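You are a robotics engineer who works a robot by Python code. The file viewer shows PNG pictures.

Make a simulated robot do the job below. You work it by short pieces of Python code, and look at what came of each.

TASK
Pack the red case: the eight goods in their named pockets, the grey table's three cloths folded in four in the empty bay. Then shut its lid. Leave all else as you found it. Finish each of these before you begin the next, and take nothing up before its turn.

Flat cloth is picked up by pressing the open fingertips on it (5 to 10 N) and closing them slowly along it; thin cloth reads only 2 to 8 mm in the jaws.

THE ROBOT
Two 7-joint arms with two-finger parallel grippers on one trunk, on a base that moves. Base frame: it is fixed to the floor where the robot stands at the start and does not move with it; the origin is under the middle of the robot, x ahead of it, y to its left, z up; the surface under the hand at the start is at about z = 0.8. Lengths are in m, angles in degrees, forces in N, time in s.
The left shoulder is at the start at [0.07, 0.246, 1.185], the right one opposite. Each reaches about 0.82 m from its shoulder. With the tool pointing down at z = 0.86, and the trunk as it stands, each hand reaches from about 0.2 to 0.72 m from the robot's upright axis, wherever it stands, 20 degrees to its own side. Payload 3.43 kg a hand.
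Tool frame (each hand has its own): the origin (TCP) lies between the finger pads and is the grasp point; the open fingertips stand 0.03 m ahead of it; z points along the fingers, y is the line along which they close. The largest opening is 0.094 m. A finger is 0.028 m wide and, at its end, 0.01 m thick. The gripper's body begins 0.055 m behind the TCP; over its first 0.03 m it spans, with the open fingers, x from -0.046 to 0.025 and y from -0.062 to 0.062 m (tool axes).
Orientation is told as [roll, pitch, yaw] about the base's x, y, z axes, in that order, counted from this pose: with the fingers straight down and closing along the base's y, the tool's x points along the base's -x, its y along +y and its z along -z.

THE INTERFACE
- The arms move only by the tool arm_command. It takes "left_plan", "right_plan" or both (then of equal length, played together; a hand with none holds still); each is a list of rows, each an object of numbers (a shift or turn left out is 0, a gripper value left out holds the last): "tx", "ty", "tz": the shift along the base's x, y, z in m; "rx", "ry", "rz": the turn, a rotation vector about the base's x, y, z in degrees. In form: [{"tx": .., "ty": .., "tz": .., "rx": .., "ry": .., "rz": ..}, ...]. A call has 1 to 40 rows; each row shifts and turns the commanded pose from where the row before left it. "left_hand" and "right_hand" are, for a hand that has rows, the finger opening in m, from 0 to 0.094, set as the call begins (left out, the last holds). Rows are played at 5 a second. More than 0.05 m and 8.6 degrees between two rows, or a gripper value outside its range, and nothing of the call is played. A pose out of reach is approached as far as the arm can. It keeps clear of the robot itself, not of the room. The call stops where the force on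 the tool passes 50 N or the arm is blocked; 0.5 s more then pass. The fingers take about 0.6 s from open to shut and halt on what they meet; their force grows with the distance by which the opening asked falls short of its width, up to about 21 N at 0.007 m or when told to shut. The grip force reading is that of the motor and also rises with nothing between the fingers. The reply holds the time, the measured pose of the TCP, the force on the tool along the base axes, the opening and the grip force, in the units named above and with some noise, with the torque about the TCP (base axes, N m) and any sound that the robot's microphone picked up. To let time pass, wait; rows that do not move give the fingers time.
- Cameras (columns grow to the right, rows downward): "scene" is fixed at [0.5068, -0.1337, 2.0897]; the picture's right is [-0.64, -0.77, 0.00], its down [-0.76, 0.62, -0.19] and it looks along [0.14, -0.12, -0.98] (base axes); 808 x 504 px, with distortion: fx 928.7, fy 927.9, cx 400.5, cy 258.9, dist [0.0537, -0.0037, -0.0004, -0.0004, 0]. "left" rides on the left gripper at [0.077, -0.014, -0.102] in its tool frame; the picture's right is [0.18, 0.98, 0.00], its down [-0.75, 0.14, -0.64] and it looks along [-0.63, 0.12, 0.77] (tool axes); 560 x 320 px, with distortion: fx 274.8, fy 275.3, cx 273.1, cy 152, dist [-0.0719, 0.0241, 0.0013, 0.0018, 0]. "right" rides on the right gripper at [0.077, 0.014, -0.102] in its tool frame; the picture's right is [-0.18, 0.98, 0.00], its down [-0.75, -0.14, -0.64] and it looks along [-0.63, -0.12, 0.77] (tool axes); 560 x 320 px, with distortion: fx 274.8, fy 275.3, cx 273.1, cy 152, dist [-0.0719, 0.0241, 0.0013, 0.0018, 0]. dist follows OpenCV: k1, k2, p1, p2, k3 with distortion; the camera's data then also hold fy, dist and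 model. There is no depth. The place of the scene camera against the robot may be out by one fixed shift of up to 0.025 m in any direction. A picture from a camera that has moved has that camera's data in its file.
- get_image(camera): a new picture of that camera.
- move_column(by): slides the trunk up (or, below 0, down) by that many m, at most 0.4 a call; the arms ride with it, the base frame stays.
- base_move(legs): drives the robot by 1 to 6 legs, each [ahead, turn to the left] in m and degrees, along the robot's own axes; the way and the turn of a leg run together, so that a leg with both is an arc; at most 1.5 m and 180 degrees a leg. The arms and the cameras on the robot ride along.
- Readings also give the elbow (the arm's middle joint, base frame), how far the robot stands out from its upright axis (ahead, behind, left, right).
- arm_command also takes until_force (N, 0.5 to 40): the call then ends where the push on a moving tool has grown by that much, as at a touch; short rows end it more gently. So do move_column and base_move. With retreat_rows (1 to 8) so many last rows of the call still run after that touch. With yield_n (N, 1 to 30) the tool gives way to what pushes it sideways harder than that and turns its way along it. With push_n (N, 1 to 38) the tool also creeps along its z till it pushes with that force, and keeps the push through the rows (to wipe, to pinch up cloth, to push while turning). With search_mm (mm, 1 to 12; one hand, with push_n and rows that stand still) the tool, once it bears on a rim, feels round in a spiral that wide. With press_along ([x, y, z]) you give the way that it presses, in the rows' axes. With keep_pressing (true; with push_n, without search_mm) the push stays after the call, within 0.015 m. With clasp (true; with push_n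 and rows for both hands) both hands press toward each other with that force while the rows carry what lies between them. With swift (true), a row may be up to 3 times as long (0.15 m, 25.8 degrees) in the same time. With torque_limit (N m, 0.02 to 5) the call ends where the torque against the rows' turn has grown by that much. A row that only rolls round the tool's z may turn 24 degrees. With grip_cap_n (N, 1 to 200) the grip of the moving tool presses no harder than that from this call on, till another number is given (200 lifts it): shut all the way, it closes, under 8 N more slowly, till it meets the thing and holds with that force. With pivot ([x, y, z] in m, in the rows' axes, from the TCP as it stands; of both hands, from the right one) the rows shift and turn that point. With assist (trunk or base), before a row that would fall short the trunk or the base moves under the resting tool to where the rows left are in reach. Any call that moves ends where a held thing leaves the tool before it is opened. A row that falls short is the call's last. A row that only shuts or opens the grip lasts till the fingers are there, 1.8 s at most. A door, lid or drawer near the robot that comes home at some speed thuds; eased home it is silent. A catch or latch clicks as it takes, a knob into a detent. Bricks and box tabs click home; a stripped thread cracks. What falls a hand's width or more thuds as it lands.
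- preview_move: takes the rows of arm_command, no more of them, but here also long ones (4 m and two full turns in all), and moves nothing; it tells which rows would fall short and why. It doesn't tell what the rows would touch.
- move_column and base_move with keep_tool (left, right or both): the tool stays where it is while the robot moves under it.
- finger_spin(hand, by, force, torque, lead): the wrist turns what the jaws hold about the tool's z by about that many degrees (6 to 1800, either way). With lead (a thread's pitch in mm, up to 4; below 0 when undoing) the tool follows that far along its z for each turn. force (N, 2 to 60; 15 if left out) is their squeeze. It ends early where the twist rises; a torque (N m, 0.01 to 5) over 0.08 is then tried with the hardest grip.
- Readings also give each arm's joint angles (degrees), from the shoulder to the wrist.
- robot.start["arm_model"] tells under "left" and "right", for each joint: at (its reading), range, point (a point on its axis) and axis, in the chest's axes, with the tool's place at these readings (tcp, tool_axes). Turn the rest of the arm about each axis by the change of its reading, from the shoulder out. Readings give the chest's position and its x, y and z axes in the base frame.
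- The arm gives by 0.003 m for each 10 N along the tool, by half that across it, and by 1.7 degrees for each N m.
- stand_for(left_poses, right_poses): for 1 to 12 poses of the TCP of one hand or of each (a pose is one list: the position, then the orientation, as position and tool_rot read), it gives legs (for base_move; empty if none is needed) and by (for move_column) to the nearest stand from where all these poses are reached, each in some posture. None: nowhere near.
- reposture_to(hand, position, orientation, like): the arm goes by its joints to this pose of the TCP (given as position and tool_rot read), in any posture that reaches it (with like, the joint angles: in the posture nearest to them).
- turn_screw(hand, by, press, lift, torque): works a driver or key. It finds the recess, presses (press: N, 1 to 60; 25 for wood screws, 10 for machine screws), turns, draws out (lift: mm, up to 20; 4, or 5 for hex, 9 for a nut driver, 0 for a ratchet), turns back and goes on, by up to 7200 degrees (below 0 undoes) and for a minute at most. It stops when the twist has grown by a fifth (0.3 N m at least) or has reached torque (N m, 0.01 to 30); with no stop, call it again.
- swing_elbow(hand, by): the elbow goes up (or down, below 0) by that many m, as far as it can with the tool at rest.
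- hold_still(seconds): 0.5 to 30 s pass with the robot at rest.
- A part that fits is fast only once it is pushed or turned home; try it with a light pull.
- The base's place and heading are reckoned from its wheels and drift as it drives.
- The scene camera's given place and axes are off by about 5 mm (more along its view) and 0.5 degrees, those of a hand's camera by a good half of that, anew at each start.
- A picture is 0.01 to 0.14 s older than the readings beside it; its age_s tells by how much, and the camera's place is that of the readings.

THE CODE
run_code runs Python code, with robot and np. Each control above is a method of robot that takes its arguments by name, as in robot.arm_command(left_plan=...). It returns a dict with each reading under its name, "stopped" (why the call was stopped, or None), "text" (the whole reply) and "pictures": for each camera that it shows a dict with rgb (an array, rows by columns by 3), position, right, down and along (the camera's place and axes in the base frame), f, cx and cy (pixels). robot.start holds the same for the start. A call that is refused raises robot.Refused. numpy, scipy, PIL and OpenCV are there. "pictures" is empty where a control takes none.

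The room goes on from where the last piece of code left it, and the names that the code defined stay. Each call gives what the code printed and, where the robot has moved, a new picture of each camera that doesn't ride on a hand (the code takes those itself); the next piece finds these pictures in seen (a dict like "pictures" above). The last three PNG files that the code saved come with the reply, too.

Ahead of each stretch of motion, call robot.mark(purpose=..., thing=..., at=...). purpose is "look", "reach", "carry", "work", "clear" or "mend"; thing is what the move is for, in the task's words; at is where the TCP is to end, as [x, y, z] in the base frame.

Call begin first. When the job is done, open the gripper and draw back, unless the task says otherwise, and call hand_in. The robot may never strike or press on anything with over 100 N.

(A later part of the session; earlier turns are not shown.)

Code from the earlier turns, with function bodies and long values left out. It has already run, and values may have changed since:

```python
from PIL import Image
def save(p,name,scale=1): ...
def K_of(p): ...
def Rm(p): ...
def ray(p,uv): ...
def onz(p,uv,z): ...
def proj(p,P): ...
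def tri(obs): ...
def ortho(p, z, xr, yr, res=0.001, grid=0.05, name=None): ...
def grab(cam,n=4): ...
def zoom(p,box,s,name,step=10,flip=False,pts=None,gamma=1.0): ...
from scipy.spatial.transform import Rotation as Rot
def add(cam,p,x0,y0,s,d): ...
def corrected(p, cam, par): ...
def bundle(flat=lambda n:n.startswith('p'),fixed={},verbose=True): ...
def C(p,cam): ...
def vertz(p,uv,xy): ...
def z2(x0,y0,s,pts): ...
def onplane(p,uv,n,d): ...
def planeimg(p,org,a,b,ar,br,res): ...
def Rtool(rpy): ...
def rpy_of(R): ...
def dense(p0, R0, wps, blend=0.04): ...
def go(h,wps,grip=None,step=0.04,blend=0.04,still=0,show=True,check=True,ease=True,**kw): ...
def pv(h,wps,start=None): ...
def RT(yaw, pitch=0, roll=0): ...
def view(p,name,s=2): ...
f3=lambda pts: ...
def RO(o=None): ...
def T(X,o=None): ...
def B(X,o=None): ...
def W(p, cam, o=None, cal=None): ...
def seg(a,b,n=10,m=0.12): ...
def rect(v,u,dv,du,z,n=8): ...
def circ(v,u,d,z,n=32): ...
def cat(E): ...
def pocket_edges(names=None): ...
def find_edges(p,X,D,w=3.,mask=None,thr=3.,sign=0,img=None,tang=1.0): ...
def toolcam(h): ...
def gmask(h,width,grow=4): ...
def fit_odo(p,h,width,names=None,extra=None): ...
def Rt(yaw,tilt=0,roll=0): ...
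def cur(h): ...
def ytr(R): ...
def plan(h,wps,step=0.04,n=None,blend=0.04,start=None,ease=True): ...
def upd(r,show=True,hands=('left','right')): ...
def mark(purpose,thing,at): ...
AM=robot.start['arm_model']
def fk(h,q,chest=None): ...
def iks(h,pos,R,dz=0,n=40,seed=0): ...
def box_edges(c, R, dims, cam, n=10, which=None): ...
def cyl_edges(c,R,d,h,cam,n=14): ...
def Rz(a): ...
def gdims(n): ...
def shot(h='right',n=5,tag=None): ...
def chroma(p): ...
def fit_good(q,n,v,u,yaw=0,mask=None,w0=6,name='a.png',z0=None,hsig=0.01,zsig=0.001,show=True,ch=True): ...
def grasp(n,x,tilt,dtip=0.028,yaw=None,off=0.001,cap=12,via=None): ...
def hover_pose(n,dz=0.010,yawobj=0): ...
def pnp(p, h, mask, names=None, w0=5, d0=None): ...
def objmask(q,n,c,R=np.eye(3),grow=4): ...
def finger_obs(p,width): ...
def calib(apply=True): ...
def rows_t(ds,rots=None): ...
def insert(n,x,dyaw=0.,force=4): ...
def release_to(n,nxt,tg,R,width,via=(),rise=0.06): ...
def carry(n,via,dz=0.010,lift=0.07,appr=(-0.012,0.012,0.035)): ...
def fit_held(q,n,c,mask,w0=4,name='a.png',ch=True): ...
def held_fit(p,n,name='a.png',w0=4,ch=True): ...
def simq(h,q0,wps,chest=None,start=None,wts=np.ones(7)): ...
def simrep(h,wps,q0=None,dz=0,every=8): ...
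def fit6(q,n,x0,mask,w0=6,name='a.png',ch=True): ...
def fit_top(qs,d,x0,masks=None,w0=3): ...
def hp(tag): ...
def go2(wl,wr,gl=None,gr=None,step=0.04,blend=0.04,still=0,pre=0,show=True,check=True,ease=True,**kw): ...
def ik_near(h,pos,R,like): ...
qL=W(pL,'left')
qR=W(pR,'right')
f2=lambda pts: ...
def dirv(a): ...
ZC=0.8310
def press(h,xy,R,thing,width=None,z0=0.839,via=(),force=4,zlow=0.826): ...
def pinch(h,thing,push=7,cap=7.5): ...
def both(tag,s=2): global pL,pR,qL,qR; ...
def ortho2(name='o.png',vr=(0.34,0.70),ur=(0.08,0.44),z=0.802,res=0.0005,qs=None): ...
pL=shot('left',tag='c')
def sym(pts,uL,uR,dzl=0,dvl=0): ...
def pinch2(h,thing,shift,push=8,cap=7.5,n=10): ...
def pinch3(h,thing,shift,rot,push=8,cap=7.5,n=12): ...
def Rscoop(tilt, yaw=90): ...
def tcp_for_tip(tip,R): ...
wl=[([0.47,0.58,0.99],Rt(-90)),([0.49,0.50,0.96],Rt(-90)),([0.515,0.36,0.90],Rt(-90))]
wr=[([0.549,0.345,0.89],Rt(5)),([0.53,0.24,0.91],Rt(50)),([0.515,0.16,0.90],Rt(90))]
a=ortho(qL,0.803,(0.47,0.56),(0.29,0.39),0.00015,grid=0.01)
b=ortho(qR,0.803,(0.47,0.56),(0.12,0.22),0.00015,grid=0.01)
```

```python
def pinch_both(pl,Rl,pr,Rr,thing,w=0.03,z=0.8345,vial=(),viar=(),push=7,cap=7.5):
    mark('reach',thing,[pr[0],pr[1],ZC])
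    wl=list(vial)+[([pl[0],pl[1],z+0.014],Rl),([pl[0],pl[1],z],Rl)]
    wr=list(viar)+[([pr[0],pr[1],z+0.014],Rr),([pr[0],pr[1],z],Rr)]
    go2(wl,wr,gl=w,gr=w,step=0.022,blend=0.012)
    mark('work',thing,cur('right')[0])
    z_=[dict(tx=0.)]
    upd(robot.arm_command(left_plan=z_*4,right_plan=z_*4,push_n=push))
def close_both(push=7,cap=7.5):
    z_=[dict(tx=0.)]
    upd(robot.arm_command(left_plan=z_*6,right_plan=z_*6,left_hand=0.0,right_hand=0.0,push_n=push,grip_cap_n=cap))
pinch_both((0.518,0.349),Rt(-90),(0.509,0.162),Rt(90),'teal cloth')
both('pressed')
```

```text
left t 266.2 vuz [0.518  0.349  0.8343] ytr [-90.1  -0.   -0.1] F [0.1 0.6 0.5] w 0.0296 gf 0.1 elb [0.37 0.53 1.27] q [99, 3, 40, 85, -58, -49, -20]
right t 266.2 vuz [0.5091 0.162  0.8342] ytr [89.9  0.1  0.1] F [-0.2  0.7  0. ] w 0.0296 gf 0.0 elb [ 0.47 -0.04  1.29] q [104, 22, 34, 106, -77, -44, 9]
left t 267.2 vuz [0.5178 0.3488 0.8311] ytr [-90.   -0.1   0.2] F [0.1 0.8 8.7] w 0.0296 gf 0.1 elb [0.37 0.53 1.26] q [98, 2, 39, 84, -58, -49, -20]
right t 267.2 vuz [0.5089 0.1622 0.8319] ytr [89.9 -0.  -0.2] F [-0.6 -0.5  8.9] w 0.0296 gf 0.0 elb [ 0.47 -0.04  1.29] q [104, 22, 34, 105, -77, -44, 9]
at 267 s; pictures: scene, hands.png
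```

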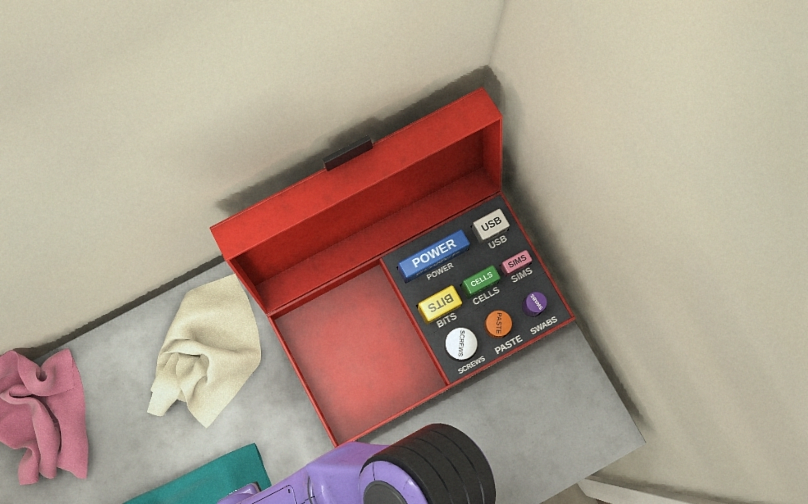

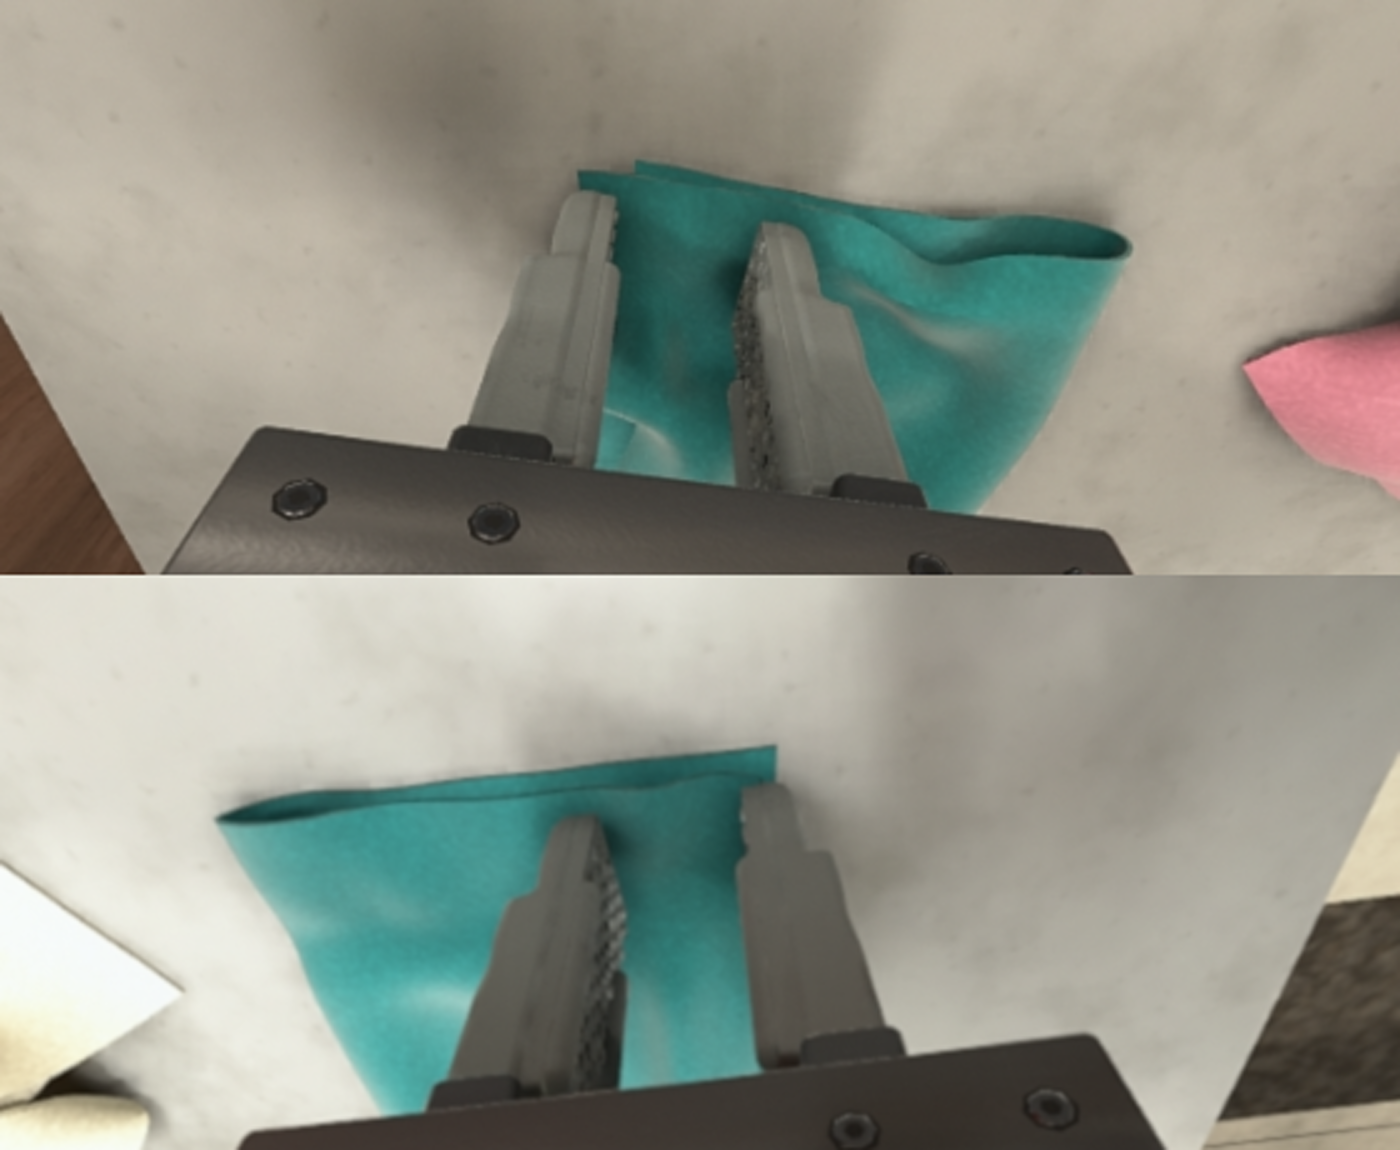

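```python
close_both()
mark('carry','teal cloth',[0.53,0.155,0.87])
go2([([0.522,0.352,0.865],Rt(-90))],[([0.517,0.158,0.865],Rt(90))],gl=0.0,gr=0.0,step=0.015,grip_cap_n=200)
both('lift')
```

```text
left t 270.6 vuz [0.5171 0.349  0.8317] ytr [-89.9  -0.1   0.3] F [-1.   1.2  7.6] w 0.0081 gf 10.1 elb [0.37 0.53 1.26] q [99, 2, 39, 85, -58, -48, -19]
right t 270.6 vuz [0.5084 0.1626 0.8321] ytr [90.1 -0.3 -0.1] F [-0.6 -1.2  7.1] w 0.003 gf 9.1 elb [ 0.47 -0.04  1.29] q [104, 21, 33, 105, -77, -44, 9]
left t 272.1 vuz [0.5232 0.3519 0.8624] ytr [-89.9   0.2  -0.3] F [-0.3 -0.1 -0.4] w 0.0026 gf 21.0 elb [0.37 0.54 1.28] q [103, 4, 41, 87, -54, -51, -21]
right t 272.1 vuz [0.5175 0.1579 0.8629] ytr [90.1  0.5  0.1] F [-1.  -0.1 -0.8] w 0.0026 gf 21.0 elb [ 0.47 -0.06  1.31] q [109, 24, 34, 108, -72, -46, 6]
at 272 s; pictures: scene, hands.png
```

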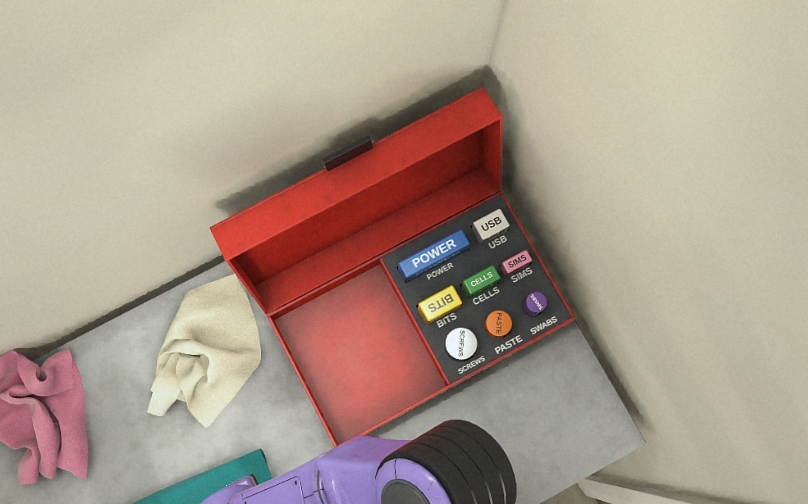

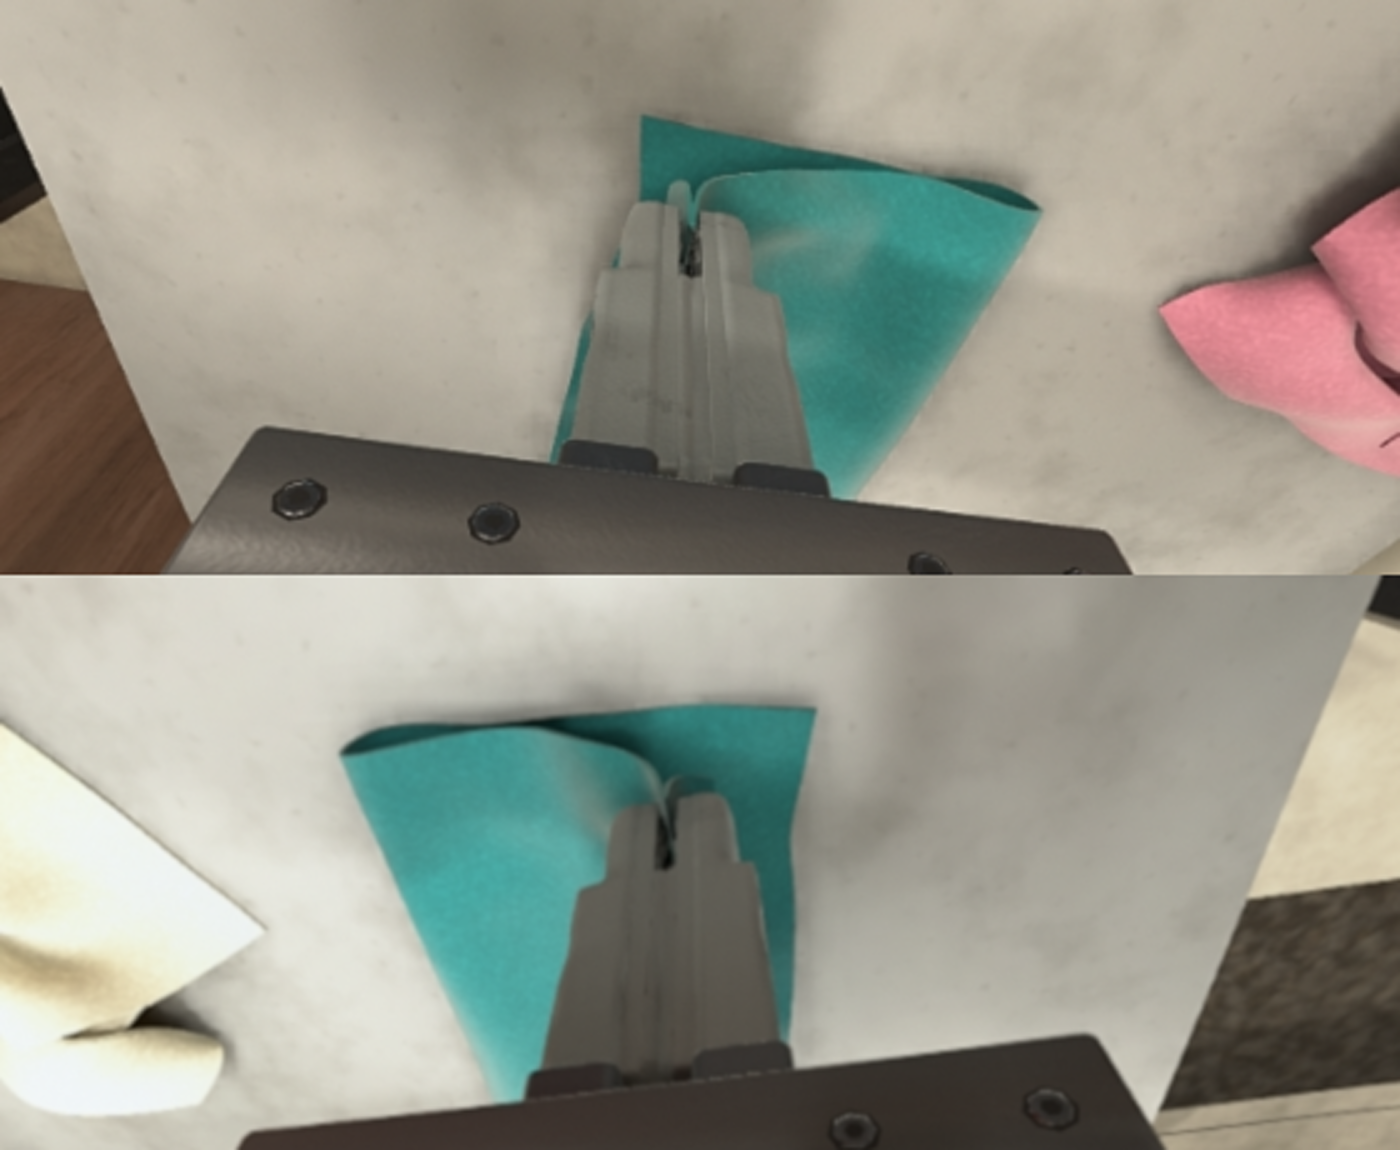

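```python
def pair(c,z,ang,sp=0.21,dzl=0):
    d=Rot.from_euler('z',ang,degrees=True).apply([0,sp/2,0]); c=np.array([c[0],c[1],z])
    return (c+d+[0,0,dzl],Rt(-90+ang)),(c-d,Rt(90+ang))
def pairs(L,**k):
    P=[pair(*a,**k) if len(a)==3 else pair(*a) for a in L]
    return [p[0] for p in P],[p[1] for p in P]
L=[((0.535,0.255),0.96,0,0.205),((0.53,0.25),1.05,5,0.208),((0.515,0.23),1.075,25,0.21),((0.49,0.20),1.08,50,0.21),((0.465,0.17),1.08,72,0.21),((0.451,0.146),1.075,90,0.21)]
wl,wr=pairs(L)
L2=[((0.451,0.146),1.068,90),((0.451,0.166),1.04,90),((0.451,0.286),0.922,90),((0.451,0.185),0.837,90)]
wl2,wr2=pairs(L2)
simrep('left',wl+wl2); simrep('right',wr+wr2)
n=max(len(plan('left',wl,0.04)),len(plan('right',wr,0.04))); print(n)
print(robot.preview_move(left_plan=plan('left',wl+wl2,0.04,40),right_plan=plan('right',wr+wr2,0.04,40))['text'])
print(AM['left']['range'],AM['right']['range'])
```

```text
[103.   4.  41.  87. -54. -51. -21.] [0.37 0.54 1.29]
[118.  11.  46.  95. -43. -63. -20.] [0.34 0.56 1.36]
[131.  12.  48. 104. -33. -67.  -4.] [0.3  0.56 1.42]
[141.   6.  49. 112. -26. -60.  19.] [0.28 0.52 1.46]
[150.  -4.  53. 115. -16. -54.  42.] [0.25 0.46 1.48]
[156. -16.  59. 112.  -4. -52.  63.] [0.23 0.4  1.49]
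[154. -22.  58. 113.  -7. -43.  74.] [0.24 0.37 1.47]
[143. -22.  44. 123. -30. -23.  75.] [0.28 0.39 1.44]
[113. -21.  44. 108. -68. -39. 111.] [0.35 0.4  1.33]
[104. -21.  46. 102. -72. -46. 115.] [0.36 0.41 1.29]
min elbow u [0.215 0.368 1.482]
[109.  24.  34. 108. -72. -46.   6.] [ 0.47 -0.06  1.31]
[125.  32.  38. 114. -54. -61.  -2.] [ 0.43 -0.1   1.37]
[133.  38.  43. 114. -44. -75. -17.] [ 0.41 -0.13  1.39]
[130.  42.  47. 111. -43. -81. -38.] [ 0.41 -0.14  1.38]
[127.  44.  51. 110. -44. -85. -57.] [ 0.41 -0.15  1.36]
[124.  45.  56. 111. -45. -88. -75.] [ 0.42 -0.15  1.35]
[115.  38.  58. 108. -52. -82. -83.] [ 0.44 -0.12  1.33]
[102.  20.  58.  93. -59. -73. -80.] [ 0.47 -0.02  1.28]
[ 94.  24.  53.  93. -71. -64. -84.] [ 0.47 -0.05  1.25]
[ 92.  27.  51.  94. -74. -61. -85.] [ 0.47 -0.06  1.24]
min elbow u [ 0.415 -0.15   1.355]
19
every row is in reach
[[-66.0, 170.0], [-23.0, 147.0], [-147.0, 147.0], [2.0, 144.0], [-164.0, 164.0], [-164.0, 164.0], [-172.0, 172.0]] [[-66.0, 170.0], [-23.0, 147.0], [-147.0, 147.0], [2.0, 144.0], [-164.0, 164.0], [-164.0, 164.0], [-172.0, 172.0]]
at 272 s; pictures: scene
```

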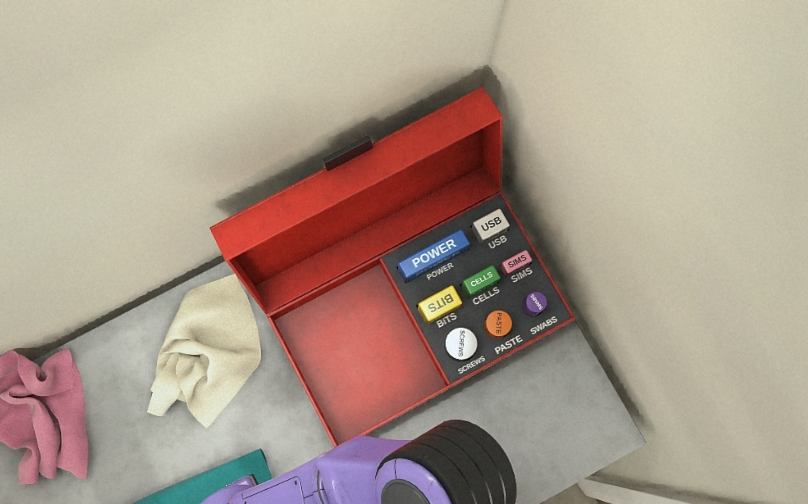

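```python
L=[((0.535,0.255),0.96,0,0.205),((0.53,0.25),1.05,5,0.208),((0.515,0.235),1.075,25,0.21),((0.49,0.205),1.08,50,0.21),((0.465,0.177),1.08,72,0.21),((0.451,0.156),1.072,90,0.21)]
wl,wr=pairs(L)
mark('carry','teal cloth',wr[-1][0])
go2(wl,wr,step=0.03,still=3)
both('hang rot')
```

```text
left t 278.4 vuz [0.3478 0.1568 1.0727] ytr [ 0.1 -0.   0.2] F [4.9 0.4 0. ] w 0.0026 gf 21.5 elb [0.28 0.42 1.45] q [142, -13, 67, 109, -24, -60, 96]
right t 278.4 vuz [0.5547 0.1548 1.0716] ytr [179.7   0.5   0.2] F [-5.4 -0.2 -0.5] w 0.0022 gf 20.9 elb [ 0.42 -0.14  1.34] q [120, 43, 59, 111, -46, -89, -83]
at 278 s; pictures: scene, hands.png
```

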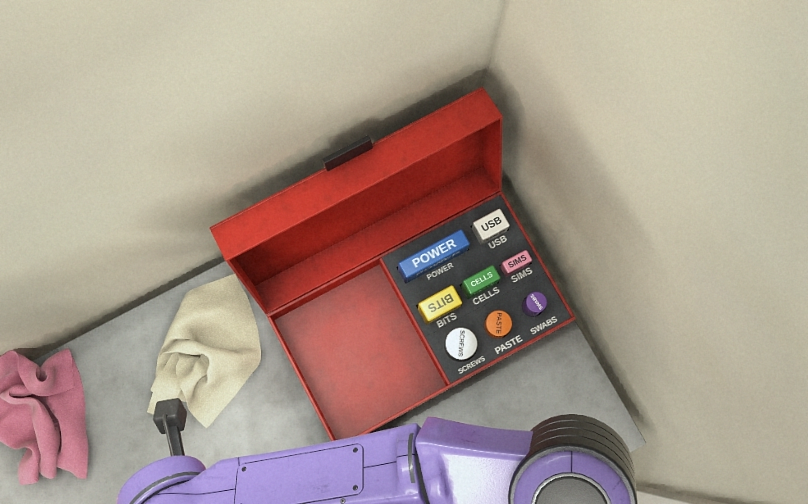

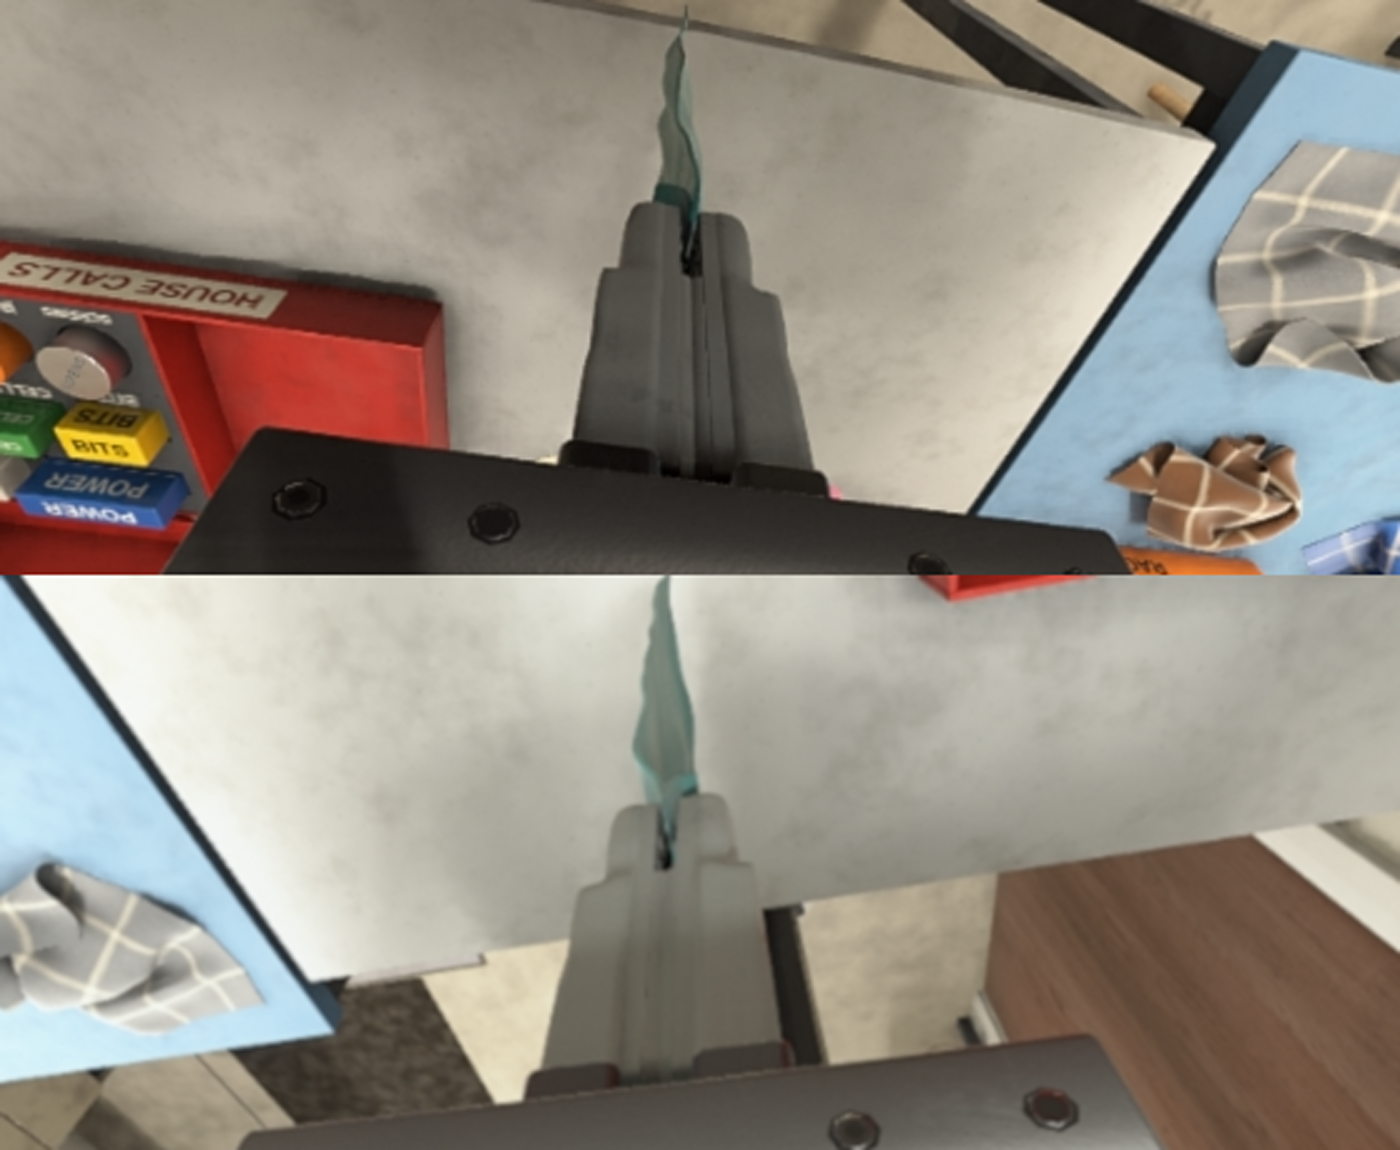

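```python
f25=lambda pts:(np.array(pts,float)+0.5)/2.5-0.5
print(onz(qL,f25([688,5]),0.83),onz(qR,f25([665,577-575]),0.83))
vc=0.452
wl,wr=pairs([((vc,0.176),1.04,90,0.203),((vc,0.296),0.922,90,0.203)])
mark('work','teal cloth',wr[-1][0])
go2(wl,wr,step=0.02,blend=0.015,still=1)
both('half laid'); ortho2('o.png',vr=(0.29,0.62),ur=(0.10,0.40))
```

```text
[0.3365 0.1582 0.83  ] [0.5712 0.1582 0.83  ]
left t 281.5 vuz [0.3497 0.296  0.9219] ytr [-0.1  0.2 -0.1] F [ 2.6 -0.1  0.2] w 0.0026 gf 21.3 elb [0.31 0.43 1.42] q [134, -14, 39, 125, -57, -25, 93]
right t 281.5 vuz [0.5544 0.2973 0.9218] ytr [-179.9   -0.6    0.1] F [-4.4 -0.4 -0.6] w 0.0022 gf 20.9 elb [0.48 0.01 1.27] q [98, 13, 59, 87, -60, -72, -79]
at 281 s; pictures: scene, hands.png, o.png
```

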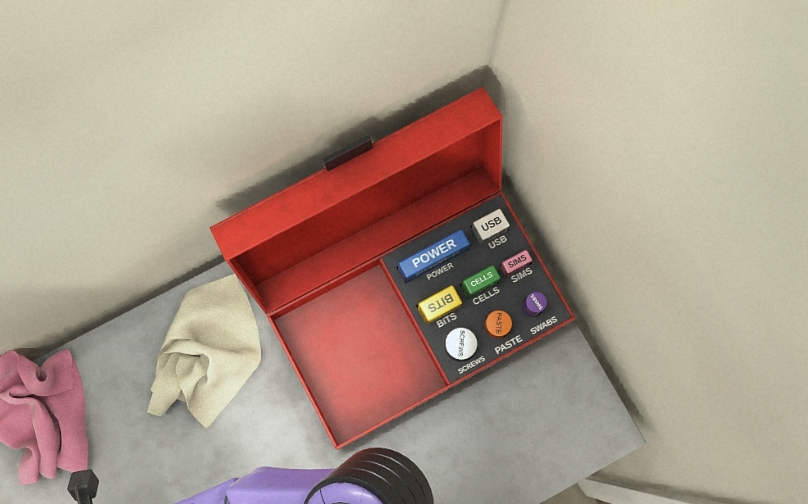

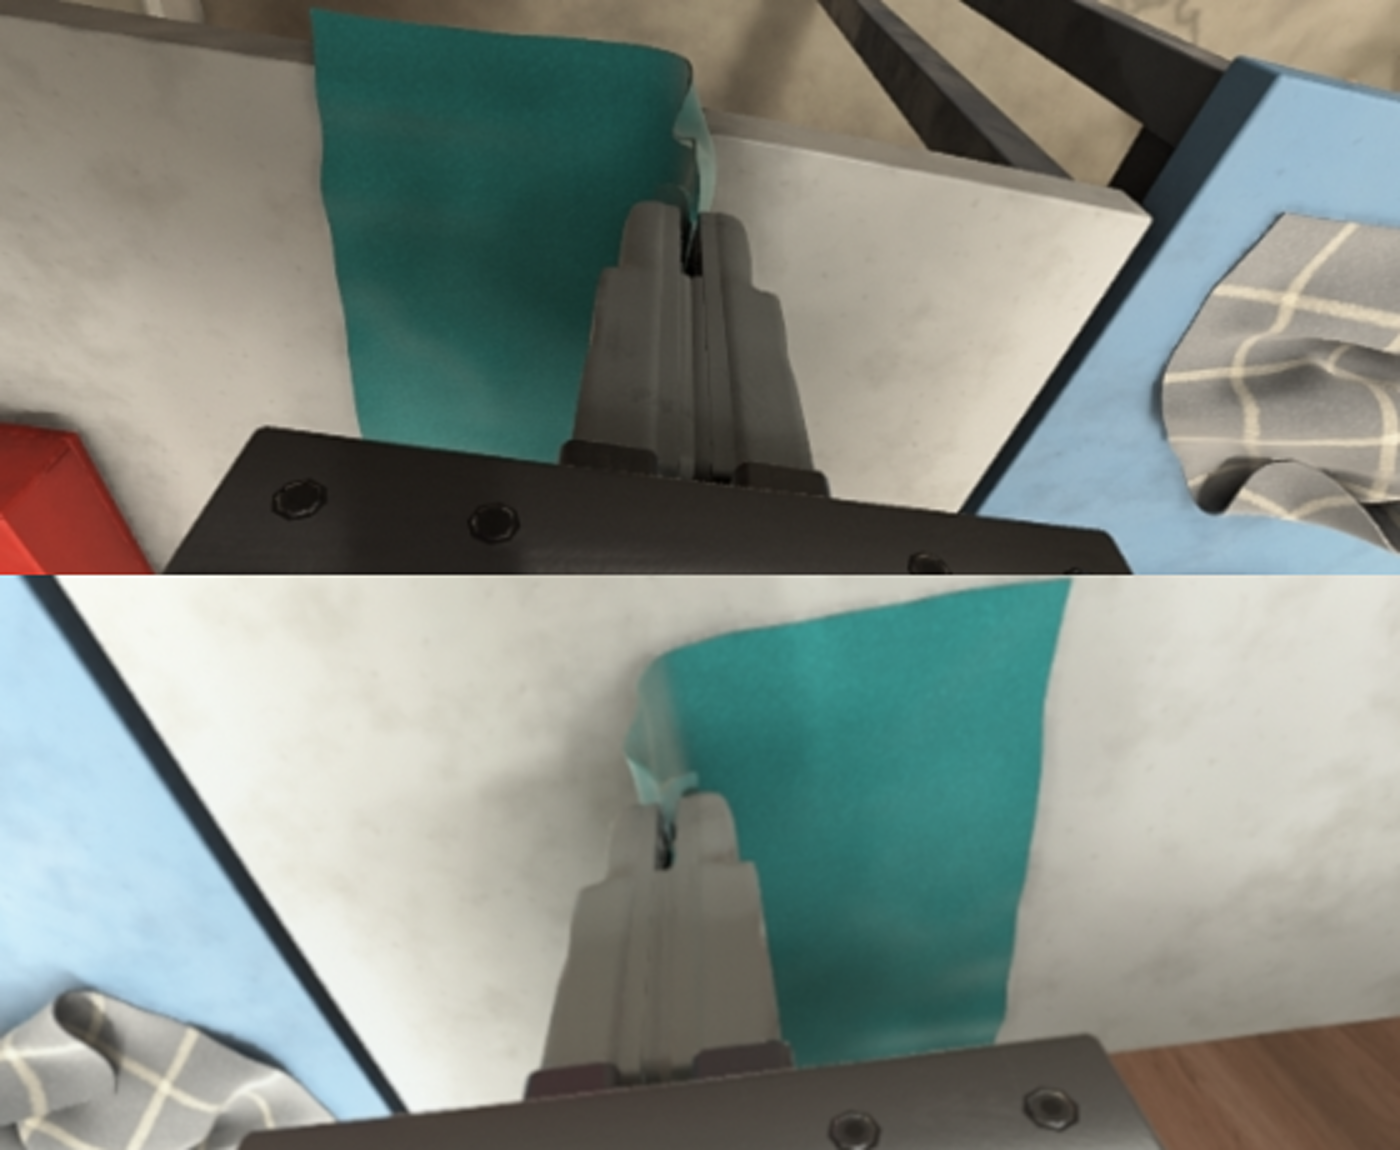

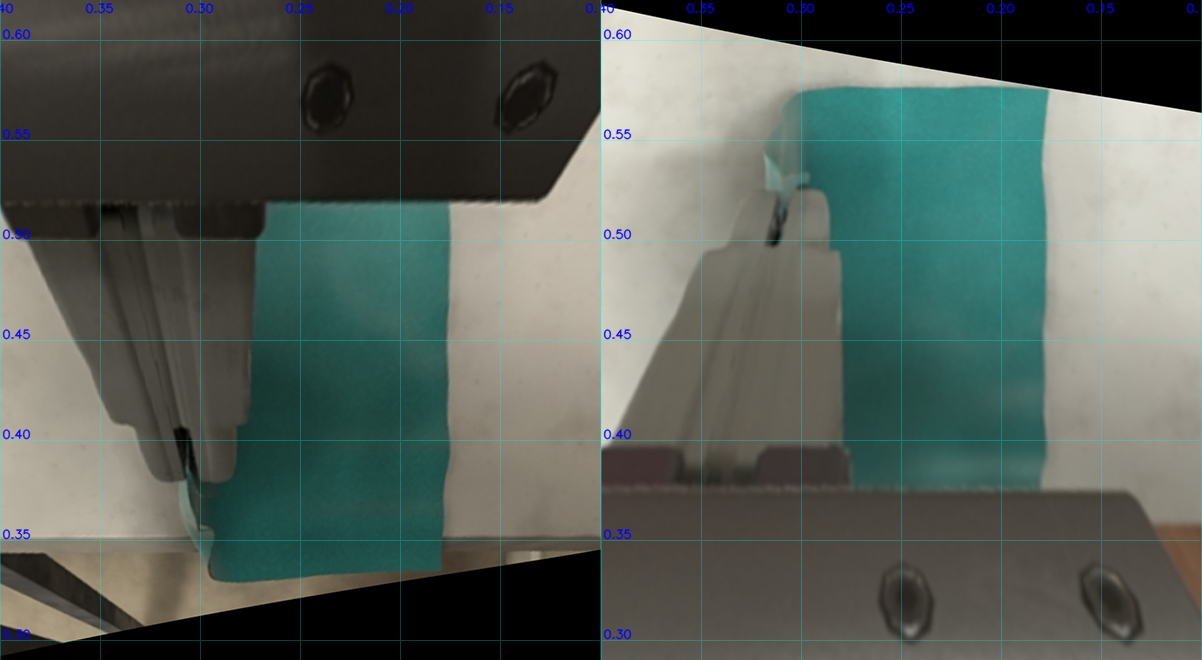

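```python
wl,wr=pairs([((0.4535,0.216),0.852,90,0.201),((0.4535,0.205),0.842,90,0.201),((0.4535,0.206),0.8335,90,0.201)])
mark('work','teal cloth',wr[-1][0])
go2(wl,wr,step=0.018,blend=0.006,still=1)
both('folded, held')
```

```text
left t 284.4 vuz [0.3518 0.2051 0.8358] ytr [-0.1 -0.   0. ] F [-0.2  1.   8.8] w 0.0026 gf 20.7 elb [0.37 0.44 1.27] q [99, -14, 47, 103, -77, -52, 116]
right t 284.4 vuz [0.5535 0.2055 0.8339] ytr [-179.9   -0.2   -0.2] F [-2.3  0.3  0.7] w 0.0022 gf 21.1 elb [ 0.47 -0.05  1.23] q [91, 24, 52, 92, -74, -60, -85]
at 285 s; pictures: scene, hands.png
```

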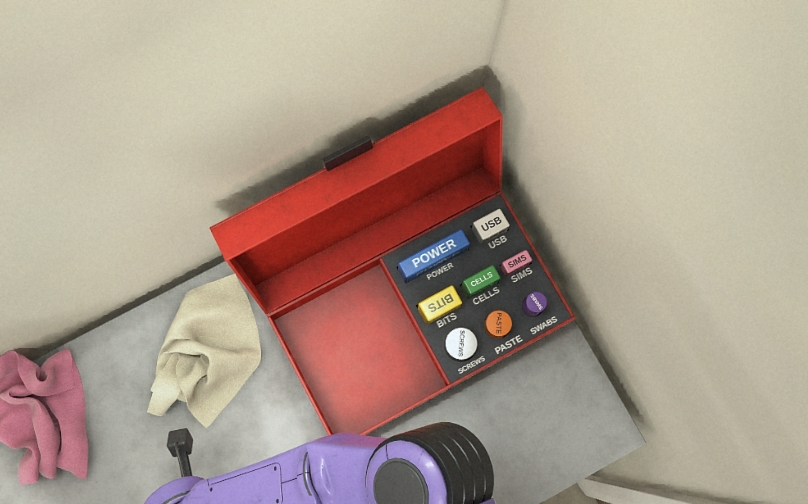

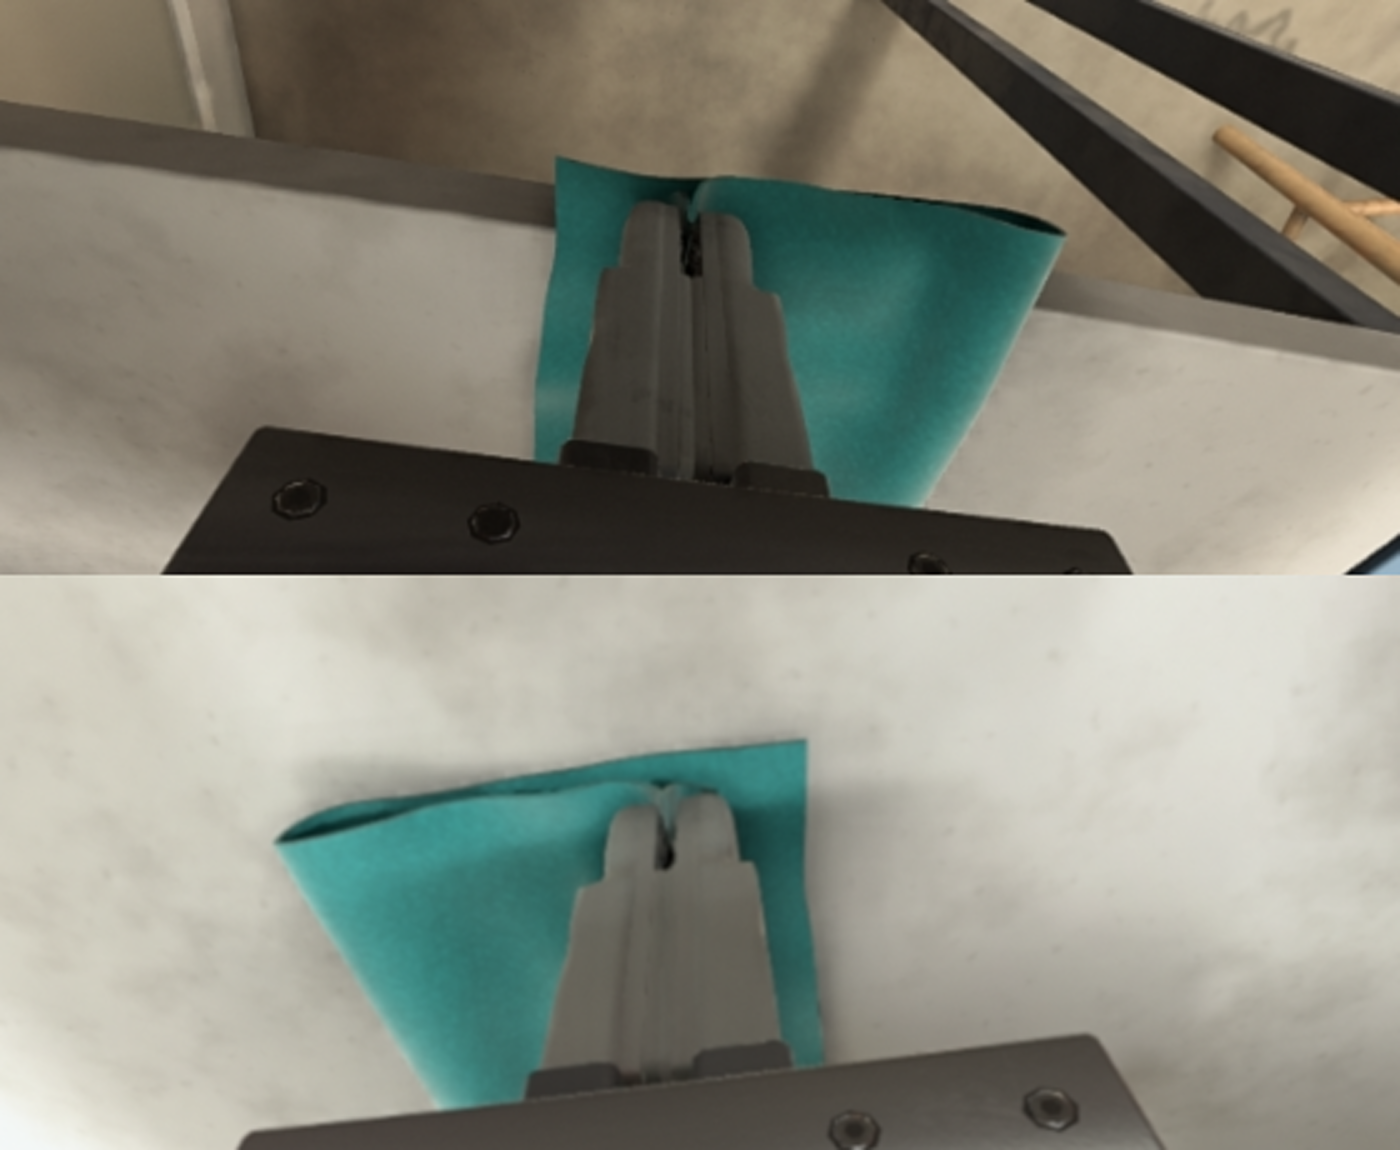

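```python
mark('clear','teal cloth',[0.5535,0.197,0.833])
upd(robot.arm_command(left_plan=rows_t([(0,0,0.0005),(0,-0.004,0),(0,-0.004,0),(0,0,0)]),right_plan=rows_t([(0.001,0,-0.0015),(0.001,-0.004,0),(0,-0.004,0),(0,0,0)]),left_hand=0.03,right_hand=0.03))
both('opened')
```

```text
left t 286.8 vuz [0.3516 0.1978 0.8339] ytr [-0.1 -0.1  0.1] F [-0.2  0.6 -0.1] w 0.0296 gf 0.0 elb [0.37 0.44 1.25] q [96, -13, 49, 102, -78, -56, 117]
right t 286.8 vuz [0.5568 0.1974 0.8326] ytr [-179.9   -0.2   -0.3] F [-0.9  0.7  2. ] w 0.0303 gf 0.0 elb [ 0.47 -0.05  1.23] q [91, 26, 51, 92, -74, -60, -86]
at 287 s; pictures: scene, hands.png
```

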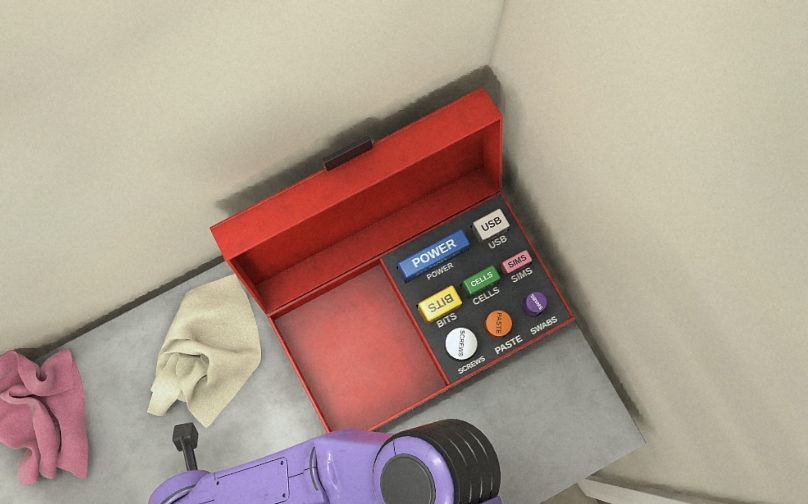

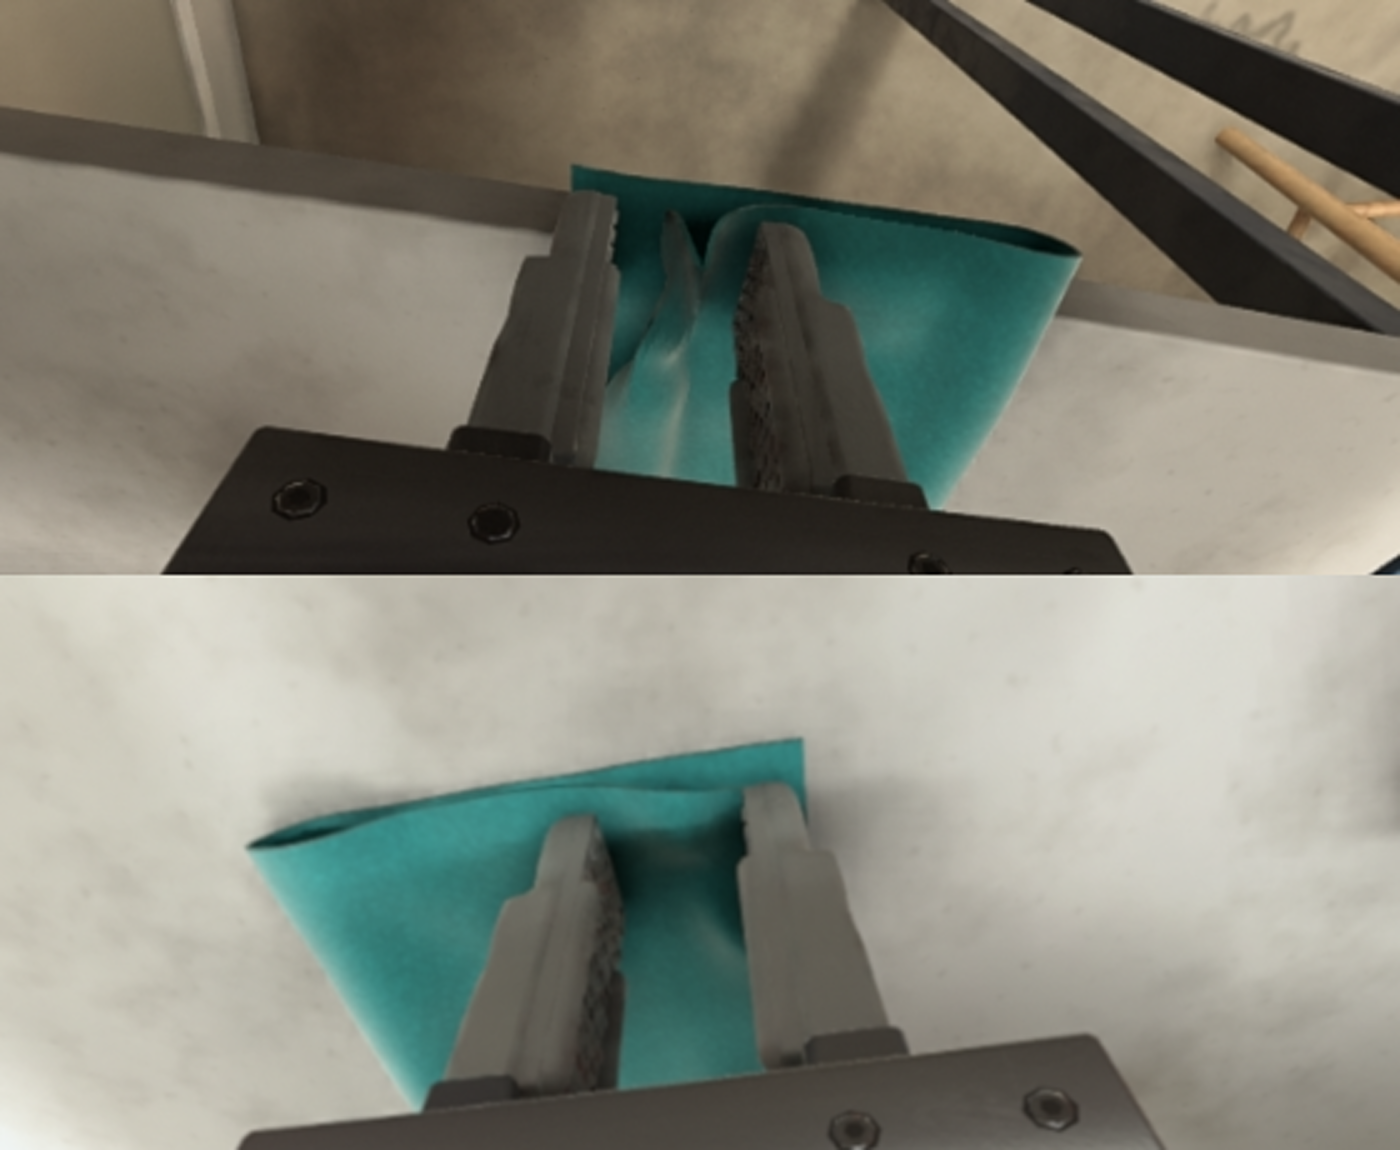

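```python
zoom(pL,(210,50,340,190),8,'z.png',gamma=0.6)
ortho2('o.png',vr=(0.31,0.60),ur=(0.14,0.34),res=0.0004)
```

```text
at 287 s; pictures: z.png, o.png
```

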